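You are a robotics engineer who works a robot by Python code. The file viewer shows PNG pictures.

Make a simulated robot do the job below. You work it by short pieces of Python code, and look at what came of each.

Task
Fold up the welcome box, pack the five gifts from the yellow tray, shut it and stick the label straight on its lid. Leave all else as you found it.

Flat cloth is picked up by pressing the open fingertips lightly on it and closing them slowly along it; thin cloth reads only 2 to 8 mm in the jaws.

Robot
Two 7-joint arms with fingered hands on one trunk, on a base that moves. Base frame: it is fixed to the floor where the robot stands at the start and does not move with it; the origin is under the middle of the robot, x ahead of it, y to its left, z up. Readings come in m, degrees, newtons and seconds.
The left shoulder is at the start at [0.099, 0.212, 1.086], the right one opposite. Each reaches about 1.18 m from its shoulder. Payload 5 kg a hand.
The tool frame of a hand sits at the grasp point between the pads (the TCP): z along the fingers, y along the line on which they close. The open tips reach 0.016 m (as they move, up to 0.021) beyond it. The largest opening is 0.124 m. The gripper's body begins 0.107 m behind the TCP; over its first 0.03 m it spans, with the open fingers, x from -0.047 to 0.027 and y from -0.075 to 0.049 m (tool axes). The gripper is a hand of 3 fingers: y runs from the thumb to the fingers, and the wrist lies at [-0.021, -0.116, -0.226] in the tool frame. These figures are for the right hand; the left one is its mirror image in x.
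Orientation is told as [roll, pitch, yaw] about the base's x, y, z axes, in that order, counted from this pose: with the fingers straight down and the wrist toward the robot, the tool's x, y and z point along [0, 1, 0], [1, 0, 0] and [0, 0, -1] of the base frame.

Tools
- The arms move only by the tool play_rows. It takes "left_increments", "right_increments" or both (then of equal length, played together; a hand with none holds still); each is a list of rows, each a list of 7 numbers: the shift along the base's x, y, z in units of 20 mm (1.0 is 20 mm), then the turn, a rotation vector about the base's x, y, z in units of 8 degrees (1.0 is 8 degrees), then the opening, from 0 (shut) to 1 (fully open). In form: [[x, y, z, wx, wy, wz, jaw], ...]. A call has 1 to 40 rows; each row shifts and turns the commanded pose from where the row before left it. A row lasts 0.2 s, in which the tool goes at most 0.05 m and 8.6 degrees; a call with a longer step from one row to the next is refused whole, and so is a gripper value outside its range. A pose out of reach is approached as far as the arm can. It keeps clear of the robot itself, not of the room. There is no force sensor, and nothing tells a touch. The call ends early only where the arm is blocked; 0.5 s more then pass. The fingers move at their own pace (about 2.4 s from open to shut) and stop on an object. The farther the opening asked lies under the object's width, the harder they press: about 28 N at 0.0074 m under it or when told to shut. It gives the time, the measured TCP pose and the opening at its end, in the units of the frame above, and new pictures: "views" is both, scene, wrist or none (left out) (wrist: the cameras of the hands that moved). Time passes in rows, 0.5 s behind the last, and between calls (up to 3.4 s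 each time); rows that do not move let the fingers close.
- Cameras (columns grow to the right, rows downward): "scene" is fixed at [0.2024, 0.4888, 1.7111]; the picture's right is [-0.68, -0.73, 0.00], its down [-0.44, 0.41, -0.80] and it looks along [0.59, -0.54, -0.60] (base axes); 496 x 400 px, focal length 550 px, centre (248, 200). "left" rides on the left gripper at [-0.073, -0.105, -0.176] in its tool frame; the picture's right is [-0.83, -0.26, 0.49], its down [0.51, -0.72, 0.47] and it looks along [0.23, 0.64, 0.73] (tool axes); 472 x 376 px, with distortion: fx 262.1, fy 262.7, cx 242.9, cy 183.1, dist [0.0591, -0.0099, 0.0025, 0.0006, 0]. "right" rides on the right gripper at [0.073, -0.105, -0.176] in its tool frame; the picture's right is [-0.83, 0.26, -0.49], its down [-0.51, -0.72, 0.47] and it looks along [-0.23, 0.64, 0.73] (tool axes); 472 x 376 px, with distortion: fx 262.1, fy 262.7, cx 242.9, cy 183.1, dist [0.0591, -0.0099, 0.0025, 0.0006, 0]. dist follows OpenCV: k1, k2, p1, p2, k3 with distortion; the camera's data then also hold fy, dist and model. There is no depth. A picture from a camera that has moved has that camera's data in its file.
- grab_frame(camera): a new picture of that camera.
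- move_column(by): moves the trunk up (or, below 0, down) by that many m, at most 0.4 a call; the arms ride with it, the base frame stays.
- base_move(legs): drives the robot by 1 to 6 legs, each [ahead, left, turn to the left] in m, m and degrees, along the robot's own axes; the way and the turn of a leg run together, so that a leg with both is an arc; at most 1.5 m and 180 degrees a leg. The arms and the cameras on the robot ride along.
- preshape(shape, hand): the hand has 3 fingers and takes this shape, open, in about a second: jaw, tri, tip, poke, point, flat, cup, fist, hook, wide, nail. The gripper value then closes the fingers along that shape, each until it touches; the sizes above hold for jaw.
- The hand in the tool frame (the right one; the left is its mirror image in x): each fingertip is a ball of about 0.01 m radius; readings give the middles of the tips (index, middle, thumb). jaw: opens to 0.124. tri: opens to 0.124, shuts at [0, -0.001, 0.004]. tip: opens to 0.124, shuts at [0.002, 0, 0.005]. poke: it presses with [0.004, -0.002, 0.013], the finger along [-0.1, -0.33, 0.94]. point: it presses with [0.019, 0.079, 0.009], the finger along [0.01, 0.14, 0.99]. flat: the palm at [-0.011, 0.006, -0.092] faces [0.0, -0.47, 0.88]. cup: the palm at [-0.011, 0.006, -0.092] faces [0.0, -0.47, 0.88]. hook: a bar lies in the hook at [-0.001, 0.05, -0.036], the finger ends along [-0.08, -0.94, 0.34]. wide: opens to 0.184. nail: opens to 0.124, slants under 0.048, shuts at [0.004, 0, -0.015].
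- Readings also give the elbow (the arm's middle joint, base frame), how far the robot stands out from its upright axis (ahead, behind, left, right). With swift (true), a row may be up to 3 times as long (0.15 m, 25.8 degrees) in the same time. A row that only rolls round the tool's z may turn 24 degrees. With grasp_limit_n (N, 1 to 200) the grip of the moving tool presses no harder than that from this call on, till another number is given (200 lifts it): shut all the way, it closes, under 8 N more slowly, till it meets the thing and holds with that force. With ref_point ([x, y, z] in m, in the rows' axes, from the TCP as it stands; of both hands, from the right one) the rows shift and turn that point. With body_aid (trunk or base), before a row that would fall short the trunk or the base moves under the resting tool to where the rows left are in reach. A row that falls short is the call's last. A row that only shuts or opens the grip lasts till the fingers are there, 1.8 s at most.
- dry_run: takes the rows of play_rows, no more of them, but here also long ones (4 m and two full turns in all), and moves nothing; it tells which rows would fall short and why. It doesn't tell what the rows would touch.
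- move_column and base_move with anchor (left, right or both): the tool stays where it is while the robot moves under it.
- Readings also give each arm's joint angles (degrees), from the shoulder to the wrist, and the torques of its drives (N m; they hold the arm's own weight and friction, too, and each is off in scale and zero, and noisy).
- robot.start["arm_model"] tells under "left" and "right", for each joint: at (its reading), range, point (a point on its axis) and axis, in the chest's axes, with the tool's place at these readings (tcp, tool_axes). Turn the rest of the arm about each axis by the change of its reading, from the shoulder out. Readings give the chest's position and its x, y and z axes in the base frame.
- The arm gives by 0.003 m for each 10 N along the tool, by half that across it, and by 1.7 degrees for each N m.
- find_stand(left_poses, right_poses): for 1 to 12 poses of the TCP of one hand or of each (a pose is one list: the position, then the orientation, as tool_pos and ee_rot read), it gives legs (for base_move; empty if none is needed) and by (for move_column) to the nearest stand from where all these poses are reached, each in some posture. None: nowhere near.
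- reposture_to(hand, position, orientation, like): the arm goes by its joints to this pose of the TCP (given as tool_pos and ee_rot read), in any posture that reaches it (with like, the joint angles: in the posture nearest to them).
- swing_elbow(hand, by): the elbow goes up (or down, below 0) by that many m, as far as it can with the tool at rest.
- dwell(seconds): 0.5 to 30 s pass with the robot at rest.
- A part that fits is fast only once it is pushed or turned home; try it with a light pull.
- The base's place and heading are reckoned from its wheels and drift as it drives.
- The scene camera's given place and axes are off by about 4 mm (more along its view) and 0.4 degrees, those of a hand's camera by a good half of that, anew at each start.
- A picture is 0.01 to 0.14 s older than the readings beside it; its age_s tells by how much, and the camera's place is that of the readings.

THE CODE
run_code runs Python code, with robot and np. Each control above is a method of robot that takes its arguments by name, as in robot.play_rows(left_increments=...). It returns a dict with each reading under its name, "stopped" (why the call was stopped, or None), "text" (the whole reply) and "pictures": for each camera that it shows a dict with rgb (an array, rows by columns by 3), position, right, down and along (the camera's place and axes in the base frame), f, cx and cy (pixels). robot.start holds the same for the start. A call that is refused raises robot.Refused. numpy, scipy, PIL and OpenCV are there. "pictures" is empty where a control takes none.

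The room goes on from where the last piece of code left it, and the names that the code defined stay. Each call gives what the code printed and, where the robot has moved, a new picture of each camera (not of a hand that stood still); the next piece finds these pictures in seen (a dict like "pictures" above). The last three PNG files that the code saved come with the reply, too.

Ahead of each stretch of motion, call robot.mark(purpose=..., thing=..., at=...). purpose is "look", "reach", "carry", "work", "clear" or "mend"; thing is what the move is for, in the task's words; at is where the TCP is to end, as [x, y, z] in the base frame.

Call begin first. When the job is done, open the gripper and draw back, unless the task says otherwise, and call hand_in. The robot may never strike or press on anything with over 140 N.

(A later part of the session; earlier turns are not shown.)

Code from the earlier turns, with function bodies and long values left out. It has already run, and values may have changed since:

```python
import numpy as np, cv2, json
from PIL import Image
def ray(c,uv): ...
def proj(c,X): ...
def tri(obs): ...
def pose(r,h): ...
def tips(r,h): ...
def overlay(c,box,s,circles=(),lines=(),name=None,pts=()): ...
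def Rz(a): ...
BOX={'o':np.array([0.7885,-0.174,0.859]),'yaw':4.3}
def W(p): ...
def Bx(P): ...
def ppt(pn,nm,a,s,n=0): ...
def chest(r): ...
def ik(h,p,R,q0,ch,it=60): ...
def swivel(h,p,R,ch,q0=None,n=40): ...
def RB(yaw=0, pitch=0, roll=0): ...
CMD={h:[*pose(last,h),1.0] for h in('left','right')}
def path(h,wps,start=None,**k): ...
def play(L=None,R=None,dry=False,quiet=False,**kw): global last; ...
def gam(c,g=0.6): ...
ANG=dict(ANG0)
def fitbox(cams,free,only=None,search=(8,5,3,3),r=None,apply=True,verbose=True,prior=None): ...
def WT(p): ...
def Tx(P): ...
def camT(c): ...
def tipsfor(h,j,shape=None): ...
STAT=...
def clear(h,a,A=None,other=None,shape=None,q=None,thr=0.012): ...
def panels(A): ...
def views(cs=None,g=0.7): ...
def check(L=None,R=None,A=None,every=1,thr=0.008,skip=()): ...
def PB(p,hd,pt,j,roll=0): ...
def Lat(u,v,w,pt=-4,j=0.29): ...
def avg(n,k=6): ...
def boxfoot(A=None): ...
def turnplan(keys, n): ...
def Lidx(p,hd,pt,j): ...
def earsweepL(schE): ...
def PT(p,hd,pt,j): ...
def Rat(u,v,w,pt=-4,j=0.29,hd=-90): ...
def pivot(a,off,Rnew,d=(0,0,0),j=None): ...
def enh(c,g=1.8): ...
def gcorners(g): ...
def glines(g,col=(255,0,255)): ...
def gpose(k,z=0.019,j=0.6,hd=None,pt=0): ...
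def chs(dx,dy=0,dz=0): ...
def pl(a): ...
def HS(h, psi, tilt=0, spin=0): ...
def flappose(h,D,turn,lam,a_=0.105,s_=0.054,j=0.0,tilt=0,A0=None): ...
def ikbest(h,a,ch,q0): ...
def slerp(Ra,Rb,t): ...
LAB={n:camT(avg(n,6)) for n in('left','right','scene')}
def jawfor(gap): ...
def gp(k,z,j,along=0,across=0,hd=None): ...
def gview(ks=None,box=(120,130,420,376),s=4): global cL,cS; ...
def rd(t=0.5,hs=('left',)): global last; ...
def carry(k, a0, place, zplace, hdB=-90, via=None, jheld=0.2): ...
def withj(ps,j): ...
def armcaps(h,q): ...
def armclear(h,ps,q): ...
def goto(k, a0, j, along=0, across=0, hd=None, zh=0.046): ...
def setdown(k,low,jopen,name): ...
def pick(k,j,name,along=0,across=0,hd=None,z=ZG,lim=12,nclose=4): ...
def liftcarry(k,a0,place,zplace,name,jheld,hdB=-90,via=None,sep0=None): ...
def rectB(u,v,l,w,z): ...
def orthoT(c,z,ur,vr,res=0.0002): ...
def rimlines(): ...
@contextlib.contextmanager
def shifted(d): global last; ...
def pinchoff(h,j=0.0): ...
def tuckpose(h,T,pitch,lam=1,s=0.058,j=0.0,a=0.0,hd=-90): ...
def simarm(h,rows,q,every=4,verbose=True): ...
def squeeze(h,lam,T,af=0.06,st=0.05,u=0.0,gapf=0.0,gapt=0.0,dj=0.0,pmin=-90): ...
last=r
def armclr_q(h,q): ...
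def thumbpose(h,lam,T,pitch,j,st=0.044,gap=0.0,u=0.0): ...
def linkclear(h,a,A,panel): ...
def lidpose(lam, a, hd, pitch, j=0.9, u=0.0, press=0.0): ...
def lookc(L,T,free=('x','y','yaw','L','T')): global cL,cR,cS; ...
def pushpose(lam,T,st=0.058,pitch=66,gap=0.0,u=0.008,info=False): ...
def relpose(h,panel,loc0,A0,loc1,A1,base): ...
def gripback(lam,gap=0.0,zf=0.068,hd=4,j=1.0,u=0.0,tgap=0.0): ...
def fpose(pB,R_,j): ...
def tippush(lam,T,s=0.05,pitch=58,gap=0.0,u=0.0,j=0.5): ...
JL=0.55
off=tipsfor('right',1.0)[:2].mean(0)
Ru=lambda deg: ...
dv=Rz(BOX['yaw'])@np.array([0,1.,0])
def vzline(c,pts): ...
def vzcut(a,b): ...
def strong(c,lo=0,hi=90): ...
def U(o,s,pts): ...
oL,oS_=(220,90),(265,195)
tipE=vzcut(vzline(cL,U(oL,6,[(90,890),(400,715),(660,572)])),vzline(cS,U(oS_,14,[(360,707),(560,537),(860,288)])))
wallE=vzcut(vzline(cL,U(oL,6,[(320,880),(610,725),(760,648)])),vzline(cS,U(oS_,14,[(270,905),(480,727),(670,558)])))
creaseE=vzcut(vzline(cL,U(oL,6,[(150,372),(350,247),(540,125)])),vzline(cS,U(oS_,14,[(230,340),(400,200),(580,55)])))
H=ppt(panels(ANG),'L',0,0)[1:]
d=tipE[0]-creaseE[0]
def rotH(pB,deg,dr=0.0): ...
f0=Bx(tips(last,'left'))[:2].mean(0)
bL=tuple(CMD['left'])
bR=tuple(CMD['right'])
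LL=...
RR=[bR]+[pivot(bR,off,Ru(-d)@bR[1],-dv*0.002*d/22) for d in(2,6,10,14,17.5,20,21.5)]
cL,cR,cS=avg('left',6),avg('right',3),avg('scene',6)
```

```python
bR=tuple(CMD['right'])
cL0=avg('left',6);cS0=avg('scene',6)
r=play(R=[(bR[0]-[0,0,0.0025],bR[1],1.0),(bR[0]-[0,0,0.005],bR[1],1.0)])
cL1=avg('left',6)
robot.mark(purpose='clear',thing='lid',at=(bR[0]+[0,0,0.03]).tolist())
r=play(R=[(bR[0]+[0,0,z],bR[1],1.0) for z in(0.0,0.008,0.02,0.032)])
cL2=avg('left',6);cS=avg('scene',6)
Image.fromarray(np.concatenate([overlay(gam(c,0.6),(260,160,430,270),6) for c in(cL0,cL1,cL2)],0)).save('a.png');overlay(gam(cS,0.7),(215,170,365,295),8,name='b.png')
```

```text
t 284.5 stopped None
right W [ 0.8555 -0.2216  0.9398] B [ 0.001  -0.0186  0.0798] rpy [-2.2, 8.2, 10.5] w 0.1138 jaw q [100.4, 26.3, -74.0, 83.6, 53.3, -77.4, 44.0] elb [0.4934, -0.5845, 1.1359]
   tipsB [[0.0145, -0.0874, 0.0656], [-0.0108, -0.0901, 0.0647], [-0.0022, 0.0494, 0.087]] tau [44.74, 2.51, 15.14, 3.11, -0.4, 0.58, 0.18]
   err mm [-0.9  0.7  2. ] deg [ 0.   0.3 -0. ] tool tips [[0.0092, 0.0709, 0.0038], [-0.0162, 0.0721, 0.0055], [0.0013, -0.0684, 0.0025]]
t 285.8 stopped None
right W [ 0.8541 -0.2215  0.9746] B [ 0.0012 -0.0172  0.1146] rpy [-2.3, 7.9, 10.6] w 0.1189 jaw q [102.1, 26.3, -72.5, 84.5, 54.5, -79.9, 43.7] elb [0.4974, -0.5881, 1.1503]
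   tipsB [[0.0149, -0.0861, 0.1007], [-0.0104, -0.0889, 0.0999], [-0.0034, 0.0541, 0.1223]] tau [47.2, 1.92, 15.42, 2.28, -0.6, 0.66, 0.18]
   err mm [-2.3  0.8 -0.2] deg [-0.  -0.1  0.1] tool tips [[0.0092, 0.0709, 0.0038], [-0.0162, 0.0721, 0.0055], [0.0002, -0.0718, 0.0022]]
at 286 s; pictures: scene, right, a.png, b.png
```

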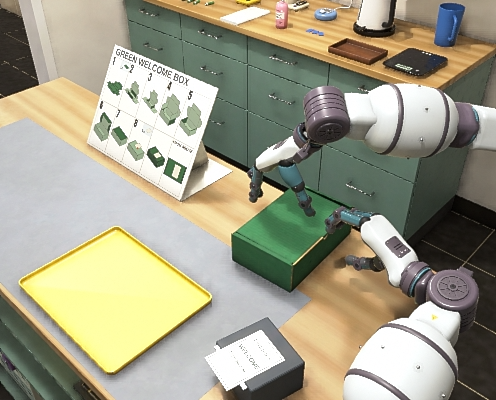

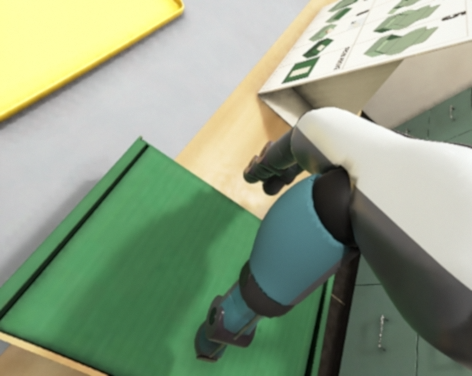

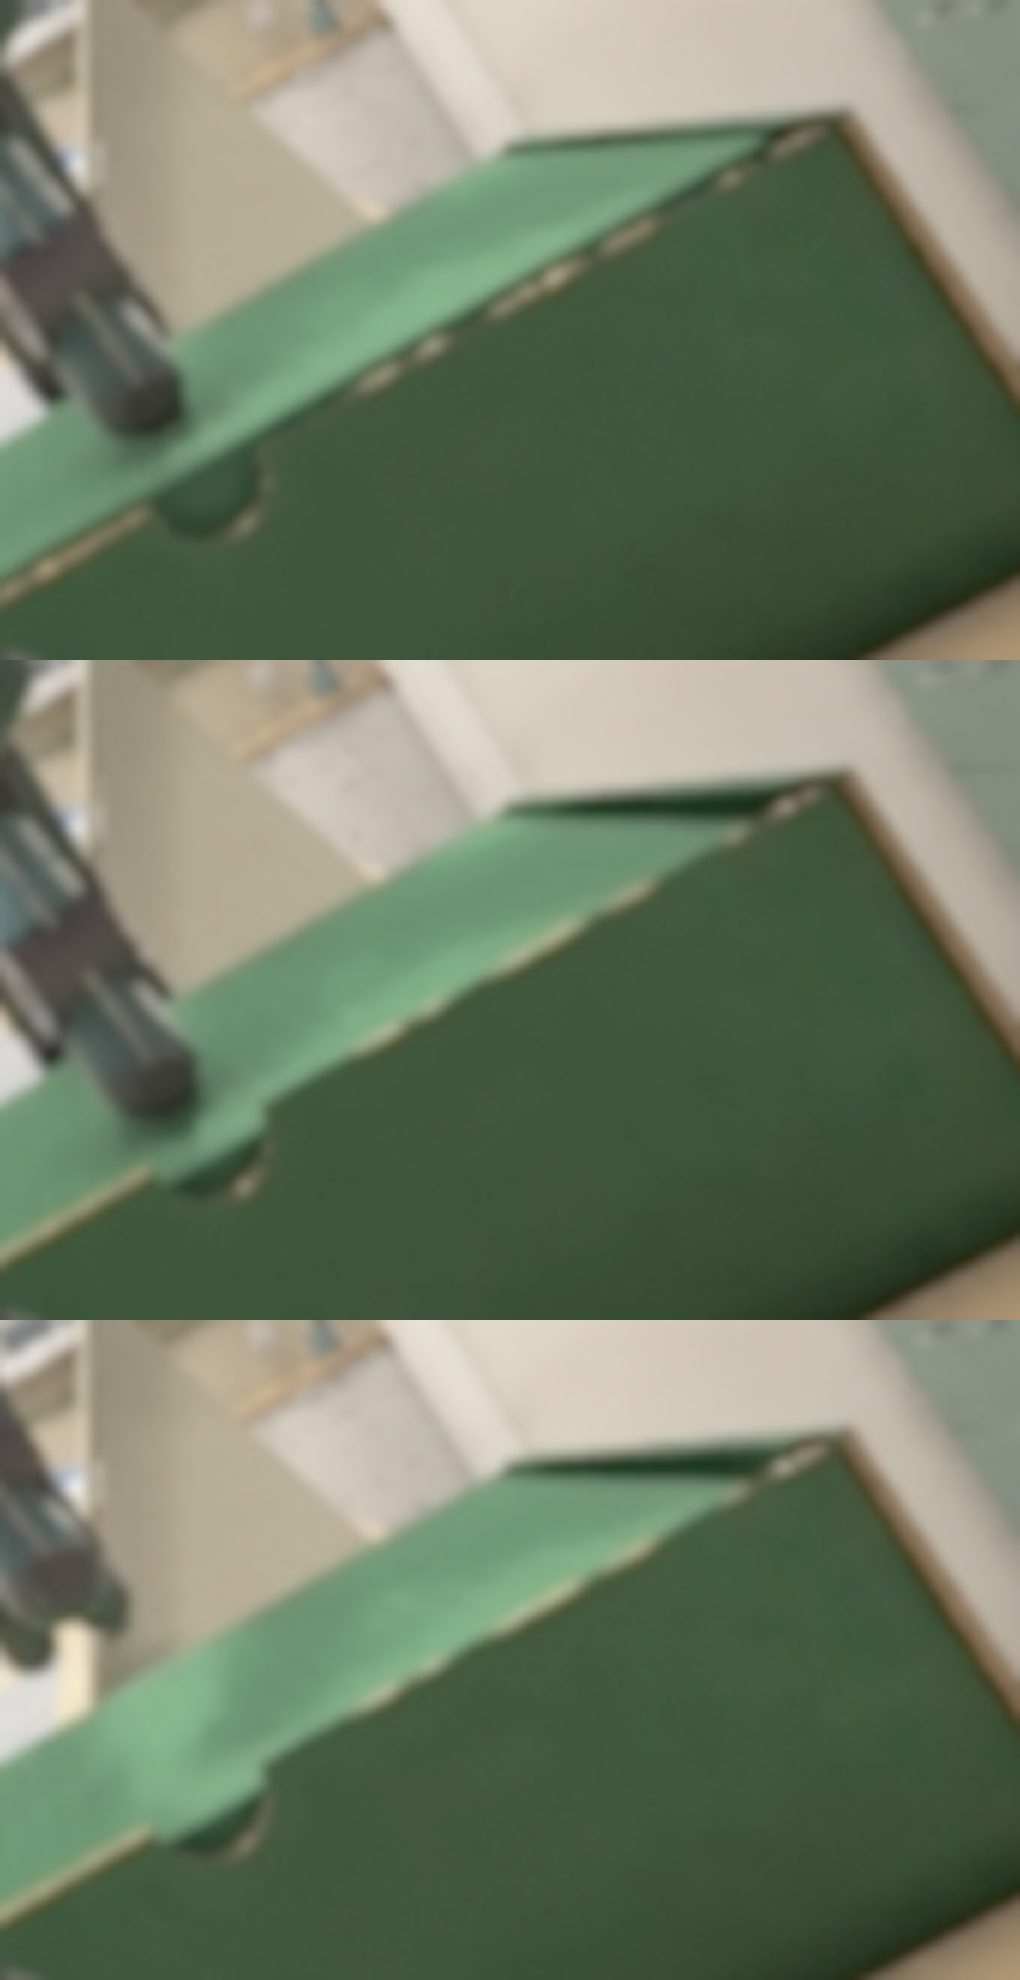

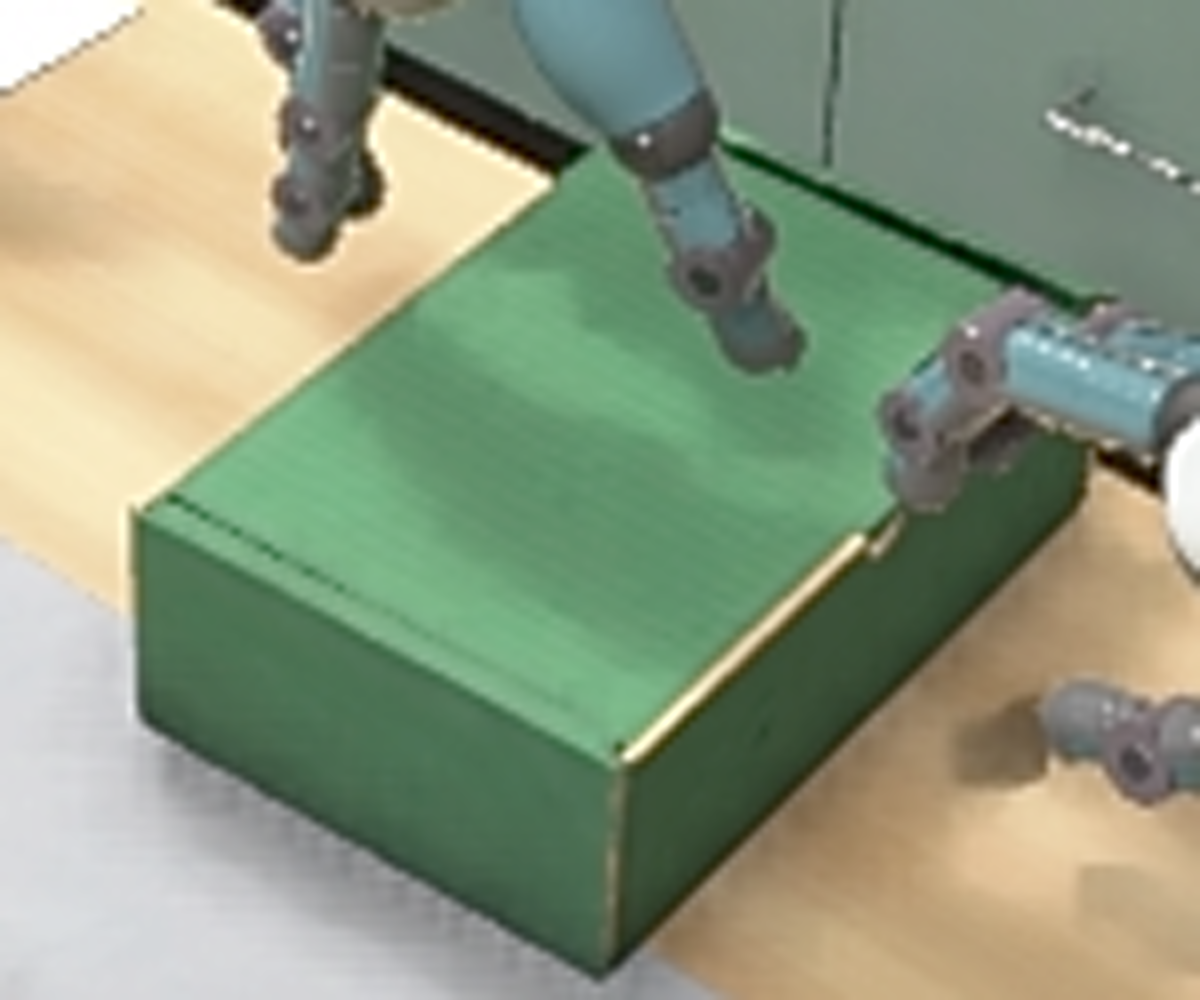

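```python
cL,cR,cS=avg('left',8),avg('right',8),avg('scene',8)
BOX['o']=W([0,0.02,0]);ANG.update(L=92,T=88,B=89.5,F=90,Dn=90,Df=90)
only=['base','F','B','Sf','Sn']
fitbox([cS],['x','y','yaw'],search=(10,6,3),only=only)
for c in(cS,cL,cR): fitbox([c],['x','y','yaw'],search=(6,4,3),only=only,apply=False)
print(Tx(BOX['o']),BOX['yaw']);views()
```

```text
fit {'x': (3.1, 0.3), 'y': (-1.4, 0.4), 'yaw': (1.6, 0.2)} n [259] med 0.36
fit {'x': (-0.1, 0.3), 'y': (0.2, 0.4), 'yaw': (0.0, 0.2)} n [262] med 0.46
fit {'x': (0.2, 0.3), 'y': (-4.6, 0.2), 'yaw': (-1.0, 0.3)} n [166] med 0.5
fit {'x': (0.4, 0.3), 'y': (0.4, 0.1), 'yaw': (-0.6, 0.2)} n [72] med 0.26
[ 0.03296164 -0.06189608  0.        ] 98.35755013317336
at 286 s; pictures: a.png, b.png, c.png
```

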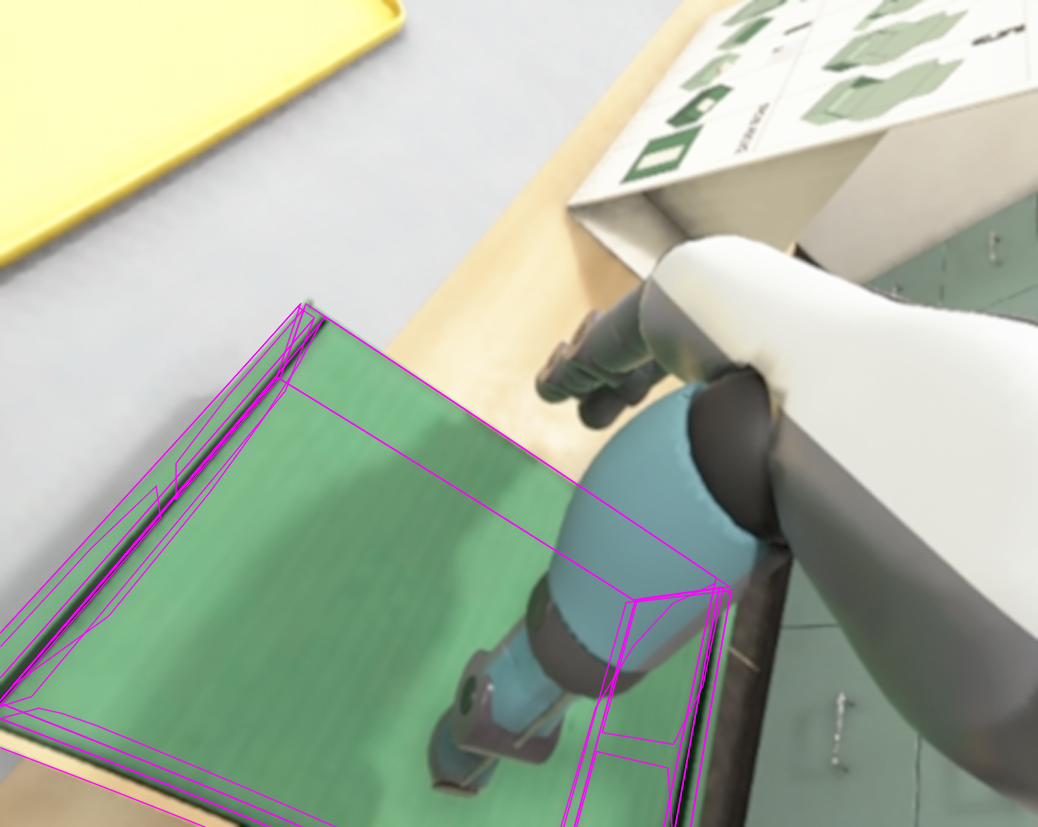

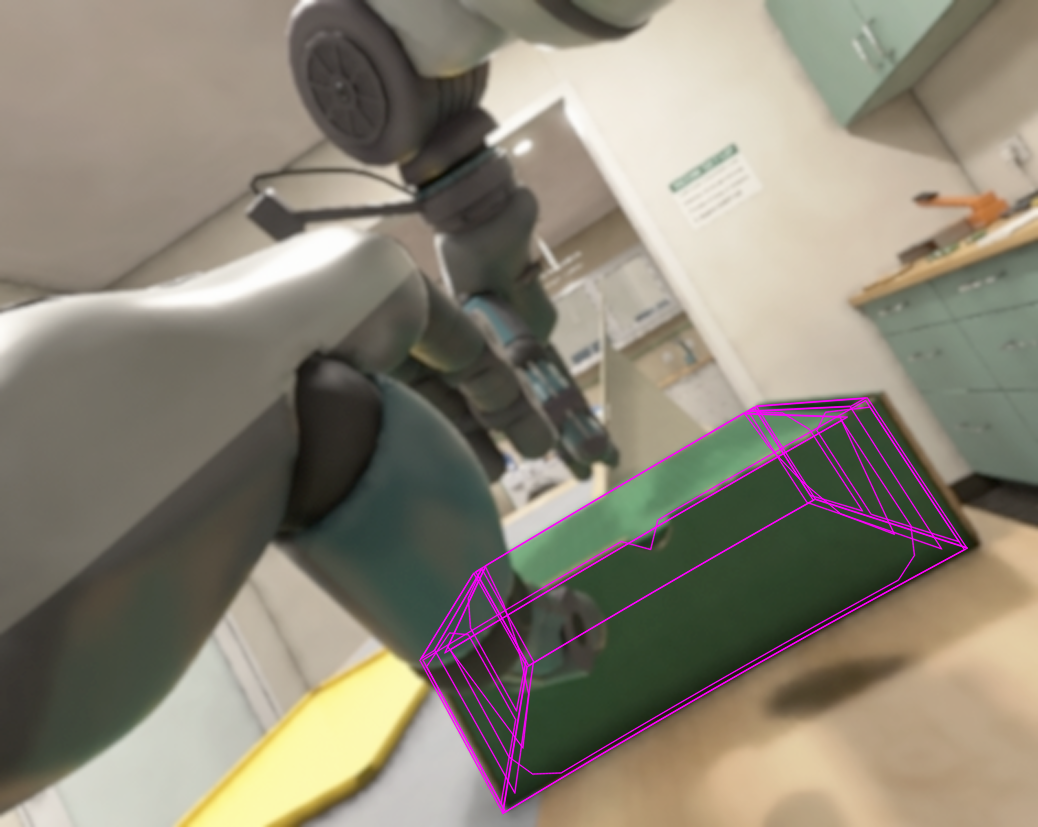

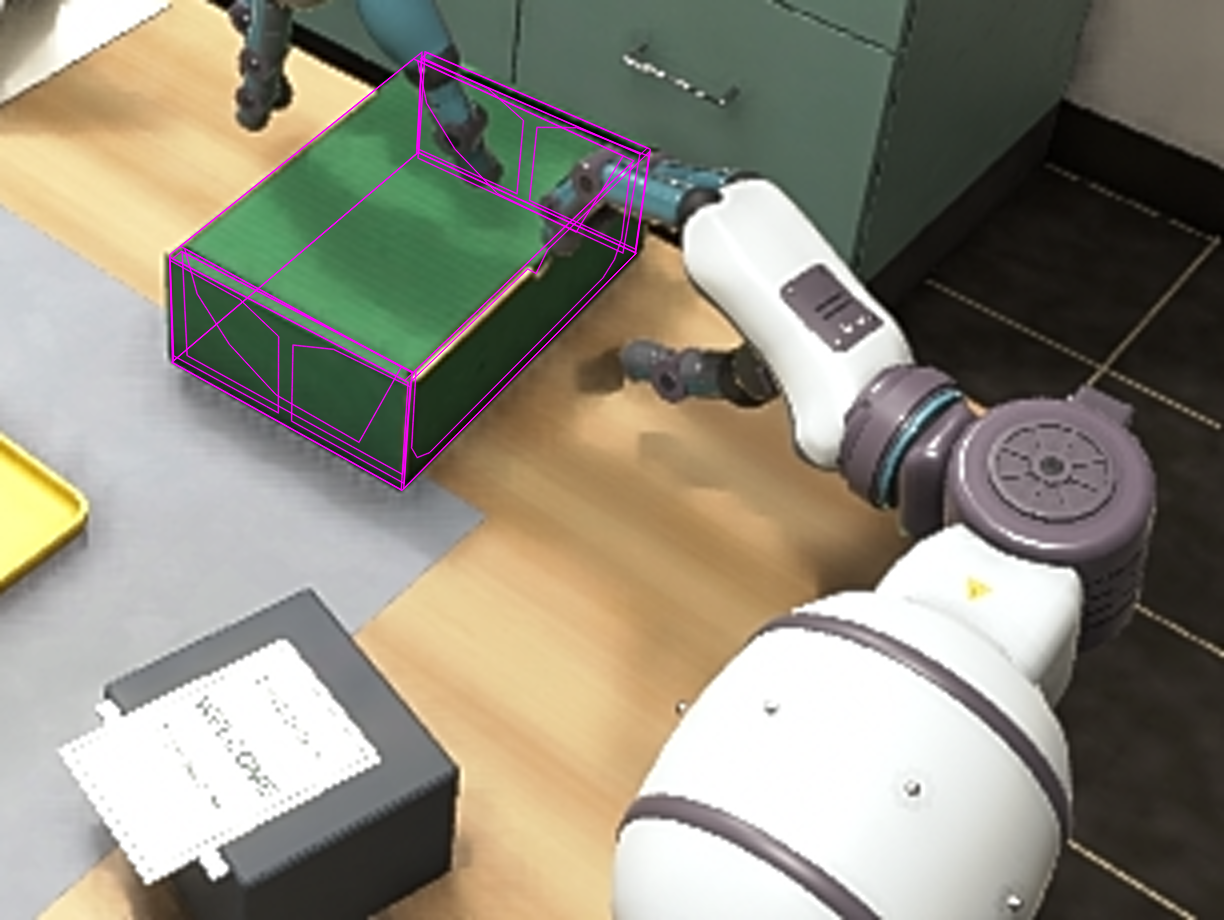

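```python
BOX['o']=BOX['o']+[0.0002,-0.0012,0];BOX['yaw']-=0.5
LAB['scene3']=camT(avg('scene',12))
overlay(LAB['left'],(275,160,465,370),5,name='a.png')
c=LAB['right'];uv=proj(c,np.array([-0.133,0.277,0.076]))[0];print(uv)
x0,y0=max(0,int(uv[0])-50),max(0,int(uv[1])-40);oR=(x0,y0);print(oR)
overlay(c,(x0,y0,x0+100,y0+80),11,name='b.png')
overlay(LAB['scene3'],(195,310,315,400),10,name='c.png')
```

```text
[74.03043592 30.0767065 ]
(24, 0)
at 286 s; pictures: a.png, b.png, c.png
```

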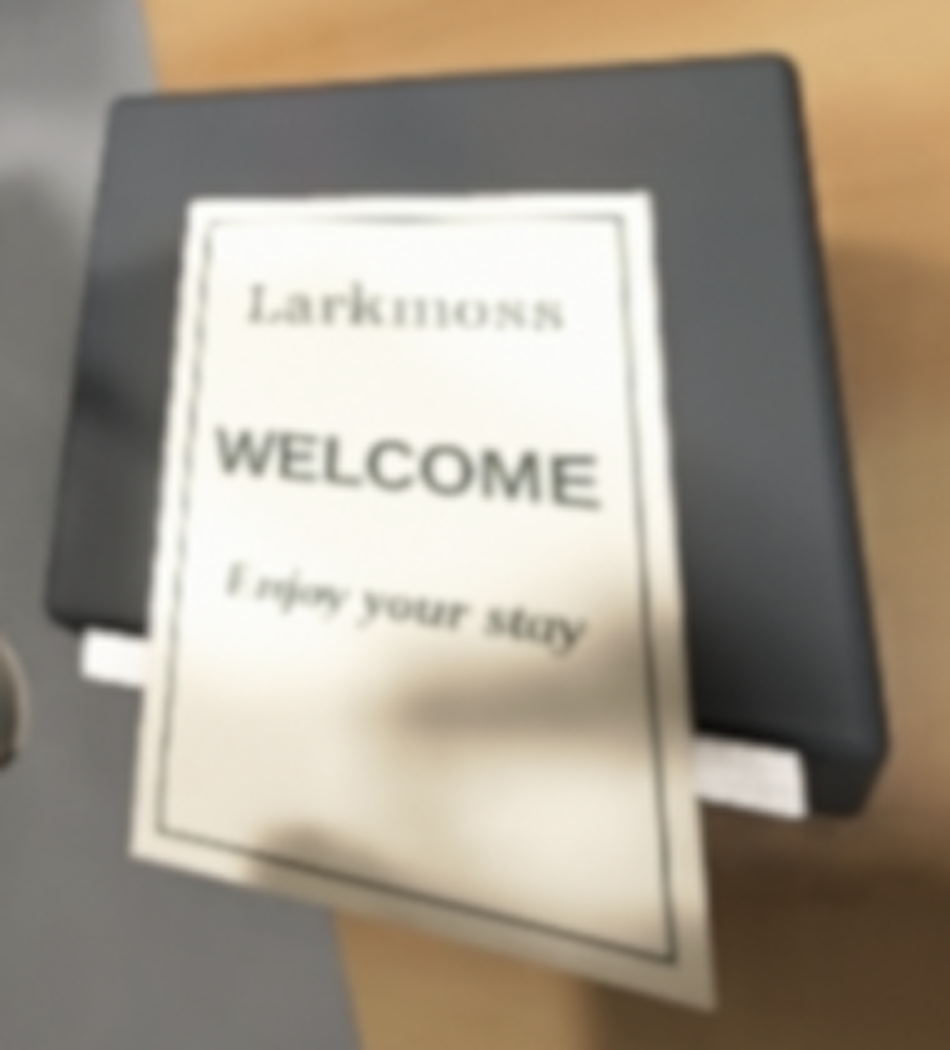

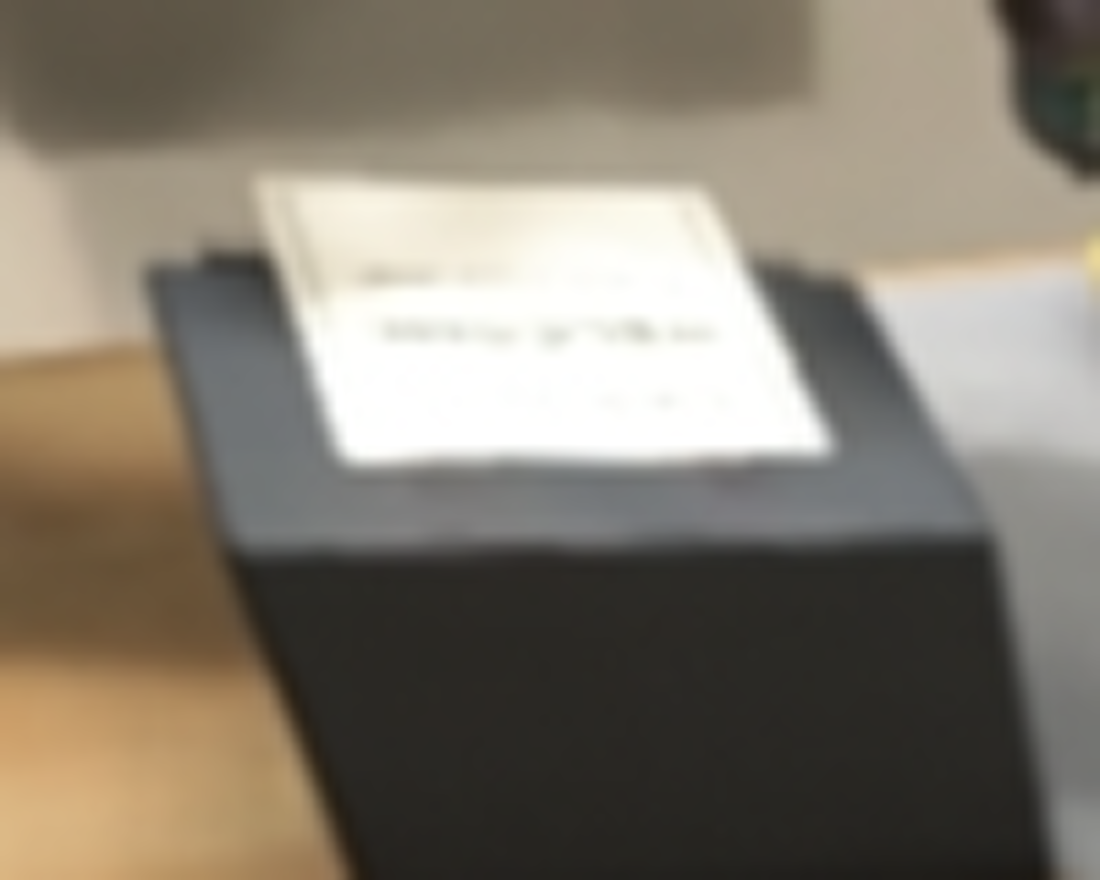

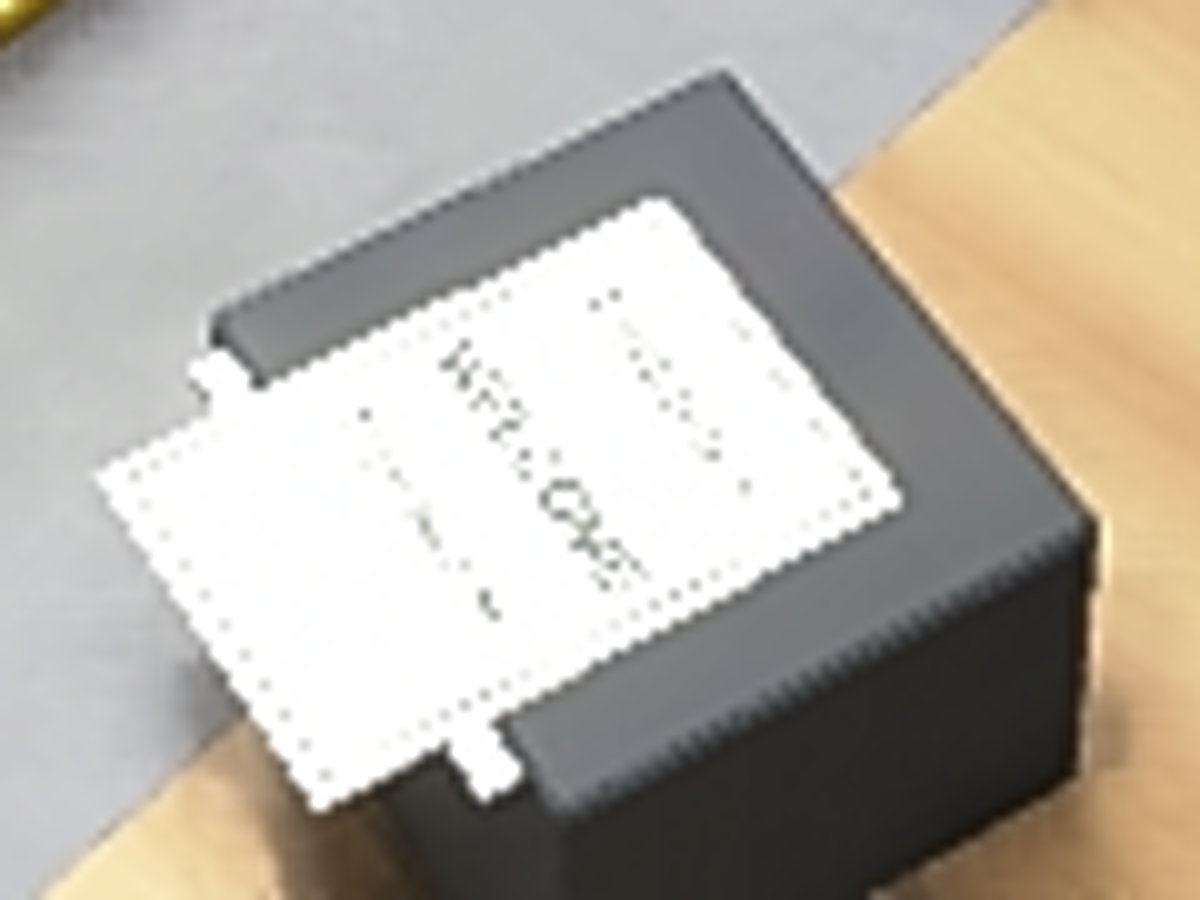

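```python
pl_=U((275,160),5,[(190,198),(650,192),(715,1010),(131,856)])
pr_=U(oR,11,[(835,455),(343,464),(256,177),(706,188)])
ps_=U((195,310),10,[(662,194),(908,503),(316,815),(90,478)])
LC=[]
for i in range(4):
    X,e=tri([(LAB['left'],pl_[i]),(LAB['right'],pr_[i]),(LAB['scene3'],ps_[i])]);X2,e2=tri([(LAB['left'],pl_[i]),(LAB['right'],pr_[i])]);LC.append(X);print(X.round(4),np.round(e,4),'| LR',X2.round(4),np.round(e2,4))
LC=np.array(LC);print([np.linalg.norm(LC[i]-LC[(i+1)%4]).round(4) for i in range(4)])
def onzT(c,uv,z):
    d=ray(c,uv);o=np.array(c['position']);return o+d*(z-o[2])/d[2]
for z in(0.074,0.077,0.08):
    Q=np.array([onzT(LAB['left'],p,z) for p in pl_]);ax=(Q[0]+Q[1]-Q[2]-Q[3])/2
    print(z,Q[:,:2].round(4).tolist(),[np.linalg.norm(Q[i]-Q[(i+1)%4]).round(4) for i in range(4)],np.degrees(np.arctan2(ax[1],ax[0])).round(2))
bar=U((275,160),5,[(83,633),(82,678),(805,752),(808,818)])
print([onzT(LAB['left'],p,0.073).round(4).tolist() for p in bar])
disp=U((275,160),5,[(110,97),(797,53),(888,760),(45,610)])
print([onzT(LAB['left'],p,0.074).round(4).tolist() for p in disp])
```

```text
[-0.114   0.2165  0.077 ] [0.0012 0.0015 0.0011] | LR [-0.1134  0.2172  0.0769] [0.0011 0.0011]
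[-0.1875  0.2378  0.076 ] [0.0015 0.0014 0.0019] | LR [-0.1866  0.2392  0.0759] [0.0008 0.0008]
[-0.155   0.3476  0.0773] [0.0009 0.0025 0.0024] | LR [-0.1538  0.3481  0.0779] [0.0014 0.0014]
[-0.0819  0.3269  0.0775] [0.001  0.0026 0.0018] | LR [-0.0811  0.3272  0.078 ] [0.0017 0.0017]
[np.float64(0.0765), np.float64(0.1145), np.float64(0.0759), np.float64(0.115)]
0.074 [[-0.114, 0.2161], [-0.1876, 0.2386], [-0.1551, 0.3485], [-0.0816, 0.3273]] [np.float64(0.077), np.float64(0.1146), np.float64(0.0765), np.float64(0.1158)] -106.38
0.077 [[-0.1146, 0.2178], [-0.1873, 0.24], [-0.1552, 0.3484], [-0.0826, 0.3276]] [np.float64(0.076), np.float64(0.1131), np.float64(0.0755), np.float64(0.1144)] -106.38
0.08 [[-0.1152, 0.2194], [-0.1869, 0.2413], [-0.1552, 0.3484], [-0.0836, 0.3278]] [np.float64(0.075), np.float64(0.1117), np.float64(0.0746), np.float64(0.1129)] -106.38
[[-0.0786, 0.2933, 0.073], [-0.0772, 0.3005, 0.073], [-0.1762, 0.321, 0.073], [-0.1734, 0.3285, 0.073]]
[[-0.102, 0.1868, 0.074], [-0.215, 0.2207, 0.074], [-0.1845, 0.3228, 0.074], [-0.0724, 0.2887, 0.074]]
at 286 s; pictures: none, as the robot has not moved
```

```python
LHD=-106.2;LEND=np.array([-0.1183,0.3378,0.0772]);LAX=Rz(LHD)@np.array([1.,0,0])
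STAT['dispenser']=((-0.1435,0.2548,0.037),(0.059,0.0533,0.037),-16.3)
STAT['label']=(tuple(LEND+LAX*0.057-[0,0,0.0005]),(0.038,0.057,0.0005),-16.2)
STAT['bar']=(tuple(LEND+LAX*0.028-[0,0,0.006]),(0.051,0.004,0.004),-16.2)
def labpose(d,dz,pitch,j,hd=LHD,side=0.0):
    # pinch centre d inside the free end
    R_=PT([0,0,0],hd,pitch,0)[1];o=pinchoff('left',j);c=WT(LEND+LAX*d+[0,0,dz]+np.cross([0,0,1],LAX)*side)
    return (c-R_@o,R_,j)
g=labpose(0.013,0,58,0.0)
for q0 in([70,65,-55,85,-30,97,85],[38,57,-16,89,154,-95,-95]):
    o=swivel('left',g[0],g[1],chest(last),q0=q0)
    for x in o[::max(1,len(o)//6)]: print(x[0].round(0).tolist(),x[1].round(2).tolist(),round(x[2]),armclr_q('left',x[0])['table'])
    print()
hov=labpose(-0.035,0.006,58,0.26)
for pm in(58,42,22):
    wp=[PT([-0.135,0.06,0.15],-18,(52+pm)/2,0.35),PT([-0.135,0.19,0.165],-48,pm,0.26),PT([-0.12,0.32,0.155],-80,(pm+58)/2,0.26),PT([-0.104,0.385,0.125],-101,58,0.26),hov]
    rows=path('left',wp,v=0.036,w=8);print('pm',pm,len(rows));print(simarm('left',rows,np.array(last['left_joint angles']),every=2))
    play(L=rows,dry=True)
```

```text
[55.0, 39.0, -8.0, 69.0, -44.0, 109.0, 99.0] [0.28, 0.31, 0.94] 6 0.042
[58.0, 48.0, -24.0, 69.0, -33.0, 103.0, 91.0] [0.27, 0.36, 0.98] 12 0.073
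[65.0, 54.0, -42.0, 69.0, -22.0, 99.0, 84.0] [0.27, 0.39, 1.03] 16 0.073
[80.0, 60.0, -69.0, 69.0, -9.0, 96.0, 73.0] [0.29, 0.41, 1.1] 19 0.073
[91.0, 61.0, -88.0, 69.0, -1.0, 95.0, 67.0] [0.3, 0.42, 1.14] 20 0.073
[102.0, 60.0, -106.0, 69.0, 7.0, 96.0, 61.0] [0.32, 0.41, 1.17] 19 0.073
[113.0, 57.0, -125.0, 69.0, 15.0, 97.0, 55.0] [0.35, 0.4, 1.21] 18 0.073
[122.0, 53.0, -143.0, 69.0, 25.0, 99.0, 48.0] [0.37, 0.38, 1.25] 4 0.073

[55.0, 39.0, -8.0, 69.0, 136.0, -109.0, -81.0] [0.28, 0.32, 0.94] 6 0.042
[56.0, 44.0, -16.0, 69.0, 142.0, -105.0, -85.0] [0.27, 0.34, 0.96] 10 0.062
[62.0, 51.0, -33.0, 69.0, 153.0, -100.0, -93.0] [0.27, 0.38, 1.01] 11 0.073
[65.0, 54.0, -42.0, 69.0, 158.0, -99.0, -96.0] [0.27, 0.39, 1.03] 6 0.073

pm 58 16
   0 [69.0, 37.0, -73.0, 130.0, -35.0, -79.0, 78.0] e 0.0 elb [0.34, 0.27, 0.96] wr [0.42, -0.16, 1.03] clr 0.084
   2 [68.0, 50.0, -71.0, 136.0, -33.0, -67.0, 83.0] e 0.0 elb [0.29, 0.36, 1.01] wr [0.41, -0.06, 1.04] clr 0.124
   4 [67.0, 67.0, -68.0, 136.0, -39.0, -42.0, 99.0] e 0.0 elb [0.22, 0.44, 1.09] wr [0.42, 0.06, 1.05] clr 0.103
   6 [56.0, 77.0, -54.0, 128.0, -85.0, -18.0, 152.0] e 0.0 elb [0.15, 0.48, 1.14] wr [0.46, 0.18, 1.05] clr 0.097
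   8 [139.0, 77.0, -145.0, 124.0, -100.0, -35.0, 170.0] e 0.071 elb [0.19, 0.48, 1.27] wr [0.47, 0.22, 1.04] clr 0.101
   10 [135.0, 77.0, -145.0, 121.0, -108.0, -40.0, 170.0] e 0.165 elb [0.19, 0.48, 1.26] wr [0.47, 0.24, 1.01] clr 0.079
   12 [125.0, 71.0, -145.0, 106.0, -125.0, -63.0, 170.0] e 0.245 elb [0.24, 0.46, 1.24] wr [0.5, 0.3, 0.92] clr -0.006
   14 [117.0, 60.0, -145.0, 79.0, -153.0, -97.0, 170.0] e 0.276 elb [0.36, 0.39, 1.19] wr [0.62, 0.41, 0.84] clr 0.054
   15 [115.0, 57.0, -145.0, 73.0, -157.0, -103.0, 170.0] e 0.272 elb [0.37, 0.38, 1.18] wr [0.64, 0.42, 0.83] clr 0.06
(array([ 114.75898278,   56.89607941, -145.        ,   72.8556338 ,
       -157.42100675, -102.50208332,  170.        ]), {'margin': 2, 'err': np.float64(0.2764), 'clear': np.float64(-0.006), 'dq': 91})
16 rows: every row is in reach
left fingertips at the last pose, as now bent (base frame): [[0.634, 0.175, 0.974], [0.657, 0.171, 0.976], [0.651, 0.215, 0.911]]
pm 42 16
   0 [69.0, 37.0, -73.0, 130.0, -33.0, -79.0, 77.0] e 0.0 elb [0.35, 0.27, 0.96] wr [0.42, -0.16, 1.03] clr 0.084
   2 [71.0, 50.0, -70.0, 138.0, -22.0, -69.0, 78.0] e 0.0 elb [0.3, 0.36, 1.02] wr [0.41, -0.06, 1.07] clr 0.134
   4 [73.0, 68.0, -67.0, 138.0, -12.0, -41.0, 82.0] e 0.0 elb [0.23, 0.45, 1.11] wr [0.43, 0.06, 1.09] clr 0.131
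   6 [80.0, 80.0, -70.0, 130.0, -3.0, -9.0, 79.0] e 0.0 elb [0.16, 0.48, 1.19] wr [0.47, 0.17, 1.11] clr 0.139
   8 [79.0, 83.0, -69.0, 116.0, -2.0, 23.0, 77.0] e 0.0 elb [0.15, 0.49, 1.2] wr [0.52, 0.28, 1.1] clr 0.141
   10 [79.0, 79.0, -69.0, 100.0, -3.0, 52.0, 76.0] e 0.0 elb [0.17, 0.48, 1.18] wr [0.58, 0.37, 1.08] clr 0.162
   12 [81.0, 71.0, -69.0, 80.0, -5.0, 79.0, 76.0] e 0.0 elb [0.23, 0.46, 1.15] wr [0.65, 0.43, 1.04] clr 0.155
   14 [83.0, 61.0, -70.0, 63.0, -8.0, 100.0, 75.0] e 0.0 elb [0.29, 0.42, 1.11] wr [0.71, 0.45, 0.98] clr 0.128
   15 [82.0, 59.0, -70.0, 61.0, -9.0, 102.0, 74.0] e 0.0 elb [0.3, 0.41, 1.1] wr [0.72, 0.44, 0.97] clr 0.112
(array([ 82.31627043,  58.7976568 , -70.48083514,  60.8628784 ,
        -8.66702696, 102.42293981,  73.59057892]), {'margin': 5, 'err': np.float64(0.0001), 'clear': np.float64(0.084), 'dq': 17})
16 rows: every row is in reach
left fingertips at the last pose, as now bent (base frame): [[0.634, 0.175, 0.975], [0.657, 0.171, 0.976], [0.651, 0.214, 0.912]]
pm 22 18
   0 [69.0, 36.0, -72.0, 130.0, -31.0, -80.0, 76.0] e 0.0 elb [0.35, 0.27, 0.96] wr [0.43, -0.16, 1.04] clr 0.082
   2 [74.0, 49.0, -67.0, 138.0, -8.0, -73.0, 73.0] e 0.0 elb [0.32, 0.36, 1.03] wr [0.43, -0.07, 1.1] clr 0.146
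   4 [79.0, 64.0, -66.0, 138.0, 14.0, -53.0, 65.0] e 0.0 elb [0.27, 0.43, 1.11] wr [0.45, 0.03, 1.14] clr 0.165
   6 [91.0, 74.0, -72.0, 132.0, 48.0, -33.0, 37.0] e 0.0 elb [0.22, 0.47, 1.19] wr [0.49, 0.12, 1.18] clr 0.186
   8 [95.0, 80.0, -76.0, 122.0, 103.0, -24.0, -22.0] e 0.0 elb [0.18, 0.48, 1.21] wr [0.53, 0.21, 1.17] clr 0.184
   10 [84.0, 81.0, -67.0, 110.0, 149.0, -37.0, -74.0] e 0.0 elb [0.16, 0.48, 1.2] wr [0.56, 0.3, 1.14] clr 0.18
   12 [77.0, 77.0, -60.0, 95.0, 162.0, -60.0, -92.0] e 0.0 elb [0.18, 0.48, 1.17] wr [0.61, 0.38, 1.11] clr 0.193
   14 [67.0, 66.0, -46.0, 78.0, 162.0, -83.0, -95.0] e 0.0 elb [0.23, 0.44, 1.1] wr [0.67, 0.43, 1.05] clr 0.164
   16 [70.0, 56.0, -45.0, 63.0, 161.0, -102.0, -97.0] e 0.0 elb [0.28, 0.4, 1.06] wr [0.71, 0.45, 0.98] clr 0.128
   17 [70.0, 55.0, -46.0, 61.0, 159.0, -105.0, -98.0] e 0.0 elb [0.29, 0.39, 1.05] wr [0.72, 0.44, 0.97] clr 0.112
(array([  70.02003483,   54.59178772,  -45.86850756,   60.86168601,
        159.39969218, -104.60300949,  -97.86108737]), {'margin': 2, 'err': np.float64(0.0), 'clear': np.float64(0.082), 'dq': 33})
18 rows: every row is in reach
left fingertips at the last pose, as now bent (base frame): [[0.634, 0.176, 0.975], [0.657, 0.171, 0.976], [0.651, 0.215, 0.911]]
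at 286 s; pictures: scene
```

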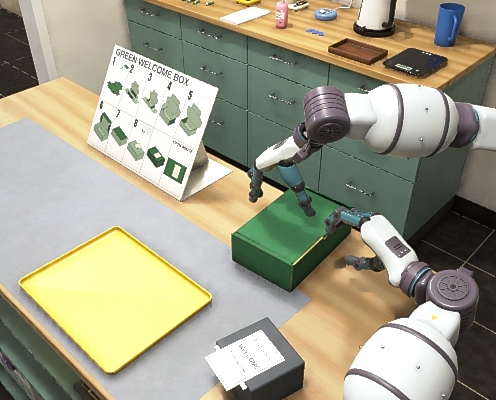

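```python
PG=72
for d in(0.013,-0.03):
    g=labpose(d,0,PG,0.0 if d>0 else 0.26);q,e,pts=ik('left',g[0],g[1],np.array([82,59,-70,61,-9,102,74.]),chest(last));print(q.round(0),e,pts[3].round(2),pts[5].round(2),Tx(pts[5]).round(3),armclr_q('left',q),clear('left',g,q=q,thr=0.04))
print(clear('left',labpose(0.013,0,PG,0.26),thr=0.03))
hov=labpose(-0.032,0.002,PG,0.26)
wp=[PT([-0.135,0.06,0.15],-18,47,0.35),PT([-0.135,0.19,0.165],-48,42,0.26),PT([-0.12,0.32,0.155],-80,52,0.26),PT([-0.104,0.385,0.125],-101,65,0.26),hov]
LL=path('left',wp,v=0.036,w=8);print(simarm('left',LL,np.array(last['left_joint angles']),every=3))
waitR=PB([-0.115,-0.025,0.15],-90+25,0,0.0)
RR=path('right',[PB([-0.03,-0.035,0.135],-90+10,-5,0.8),waitR],v=0.02,w=6)
check(L=LL,R=RR,thr=0.02)
def simcam(h,a):
    c=dict(cR if h=='right' else cL);p0,R0_=pose(last,h);M=a[1]@R0_.T
    c['position']=a[0]+M@(np.array(c['position'])-p0)
    for k in('right','down','along'): c[k]=M@np.array(c[k])
    return c
LT=[np.array([-0.018+a*0.038,b*0.057,0.079]) for a,b in((1,-1),(-1,-1),(-1,1),(1,1))]
print(proj(simcam('right',waitR),np.array([W(x) for x in LT])).round(0))
print(proj(simcam('left',hov),np.array([WT(x) for x in LC])).round(0))
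play(L=LL,R=RR,dry=True);
```

```text
[ 76.  56. -68.  62.   2. 103.  72.] 7.404769553275097e-07 [0.3  0.39 1.07] [0.71 0.39 0.9 ] [-0.032  0.564  0.039] {'table': 0.036, 'label': 0.155, 'dispenser': 0.183} {'dispenser': ('idx2', 12), 'label': ('thb2', -2), 'bar': ('thb2', 4)}
[ 77.  54. -68.  54.   2. 109.  73.] 5.17593397566417e-07 [0.31 0.39 1.07] [0.72 0.43 0.9 ] [-0.02   0.605  0.039] {'table': 0.075, 'label': 0.181, 'dispenser': 0.207} {'table': ('thb1', 33), 'label': ('idx2', 23)}
{'dispenser': ('thb2', 19), 'label': ('thb2', 13), 'bar': ('thb2', 14)}
   0 [69.0, 36.0, -73.0, 130.0, -33.0, -79.0, 77.0] e 0.0 elb [0.35, 0.27, 0.96] wr [0.42, -0.16, 1.03] clr 0.083
   3 [72.0, 58.0, -68.0, 139.0, -17.0, -59.0, 80.0] e 0.0 elb [0.27, 0.41, 1.06] wr [0.42, -0.01, 1.08] clr 0.137
   6 [78.0, 79.0, -69.0, 131.0, -4.0, -12.0, 80.0] e 0.0 elb [0.17, 0.48, 1.18] wr [0.47, 0.16, 1.11] clr 0.138
   9 [74.0, 82.0, -64.0, 111.0, -1.0, 33.0, 75.0] e 0.0 elb [0.15, 0.49, 1.19] wr [0.54, 0.31, 1.09] clr 0.145
   12 [76.0, 72.0, -64.0, 85.0, -3.0, 73.0, 75.0] e 0.0 elb [0.21, 0.46, 1.15] wr [0.63, 0.42, 1.03] clr 0.146
   15 [77.0, 57.0, -65.0, 58.0, -1.0, 106.0, 75.0] e 0.0 elb [0.3, 0.4, 1.08] wr [0.71, 0.44, 0.93] clr 0.096
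   16 [76.0, 54.0, -65.0, 54.0, 0.0, 109.0, 75.0] e 0.0 elb [0.31, 0.38, 1.06] wr [0.72, 0.43, 0.9] clr 0.078
(array([ 76.14036756,  53.81533461, -64.94132924,  54.29030573,
         0.11263039, 109.36077296,  74.70551446]), {'margin': 5, 'err': np.float64(0.0001), 'clear': np.float64(0.078), 'dq': 16})
rows 17 worst 99 ('left', [76.0, 54.0, -65.0, 54.0, 0.0, 109.0, 75.0], [0.31, 0.38, 1.06]) ('right', [100.0, 41.0, -66.0, 88.0, 70.0, -66.0, 11.0], [0.44, -0.69, 1.15])
[[152. 150.]
 [195. 202.]
 [ 92. 273.]
 [ 33. 199.]]
[[261. 258.]
 [312. 233.]
 [290. 224.]
 [222. 261.]]
17 rows: every row is in reach
left fingertips at the last pose, as now bent (base frame): [[0.635, 0.18, 0.975], [0.658, 0.176, 0.976], [0.648, 0.203, 0.903]]
right fingertips at the last pose, as now bent (base frame): [[0.915, -0.293, 1.006], [0.93, -0.314, 1.005], [0.8, -0.378, 1.008]]
at 286 s; pictures: scene
```

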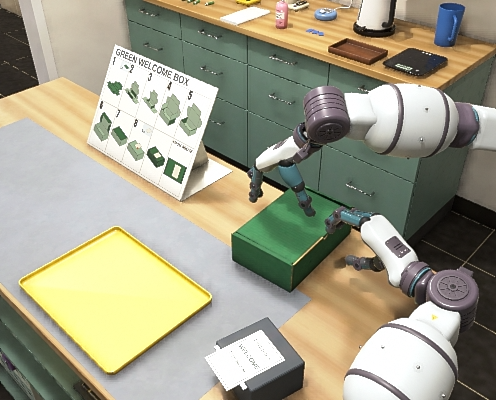

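```python
cT=LAB['scene3']
overlay(cT,(0,260,160,400),6,lines=[(np.array([-0.3,0.46,0]),np.array([0.6,0.46,0])),(np.array([-0.287,0.46,0]),np.array([-0.287,0,0]))],name='a.png')
PG=68
hov=labpose(-0.03,0.002,PG,0.26)
wp=[PT([-0.135,0.06,0.15],-18,47,0.35),PT([-0.135,0.19,0.165],-48,42,0.26),PT([-0.12,0.32,0.155],-80,51,0.26),PT([-0.106,0.378,0.125],-101,62,0.26),hov]
LL=path('left',wp,v=0.036,w=8);print(simarm('left',LL,np.array(last['left_joint angles']),every=4))
q=np.array([76,54,-65,54,0,109,75.])
for d,dz in((0.013,0),(0.005,0.02),(-0.01,0.04),(-0.03,0.06)):
    g=labpose(d,dz,PG,0.0);q,e,pts=ik('left',g[0],g[1],q,chest(last));print(q.round(0),round(e,4),Tx(pts[5]).round(3),armclr_q('left',q))
```

```text
0 [69.0, 36.0, -73.0, 130.0, -33.0, -79.0, 77.0] e 0.0 elb [0.35, 0.27, 0.96] wr [0.42, -0.16, 1.03] clr 0.083
   4 [73.0, 66.0, -67.0, 138.0, -13.0, -45.0, 82.0] e 0.0 elb [0.24, 0.44, 1.11] wr [0.43, 0.04, 1.09] clr 0.131
   8 [77.0, 83.0, -67.0, 119.0, -1.0, 17.0, 77.0] e 0.0 elb [0.15, 0.49, 1.2] wr [0.51, 0.26, 1.1] clr 0.138
   12 [78.0, 73.0, -67.0, 87.0, -3.0, 71.0, 75.0] e 0.0 elb [0.21, 0.47, 1.16] wr [0.63, 0.41, 1.04] clr 0.151
   16 [78.0, 56.0, -68.0, 57.0, -2.0, 107.0, 74.0] e 0.0 elb [0.31, 0.39, 1.07] wr [0.72, 0.43, 0.92] clr 0.084
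(array([ 78.34454666,  55.50855972, -67.96159666,  56.51837179,
        -1.70588695, 107.08004388,  73.50013086]), {'margin': 5, 'err': np.float64(0.0002), 'clear': np.float64(0.083), 'dq': 16})
[ 75.  56. -66.  64.  -3. 101.  73.] 0.0001 [-0.032  0.566  0.056] {'table': 0.046, 'label': 0.158, 'dispenser': 0.187}
[ 76.  57. -65.  65.  -2. 101.  75.] 0.0 [-0.03   0.574  0.076] {'table': 0.063, 'label': 0.167, 'dispenser': 0.197}
[ 78.  58. -65.  64.  -2. 102.  77.] 0.0 [-0.025  0.588  0.096] {'table': 0.087, 'label': 0.182, 'dispenser': 0.211}
[ 79.  59. -64.  63.  -1. 104.  79.] 0.0 [-0.02   0.607  0.116] {'table': 0.114, 'label': 0.201, 'dispenser': 0.229}
at 286 s; pictures: a.png
```

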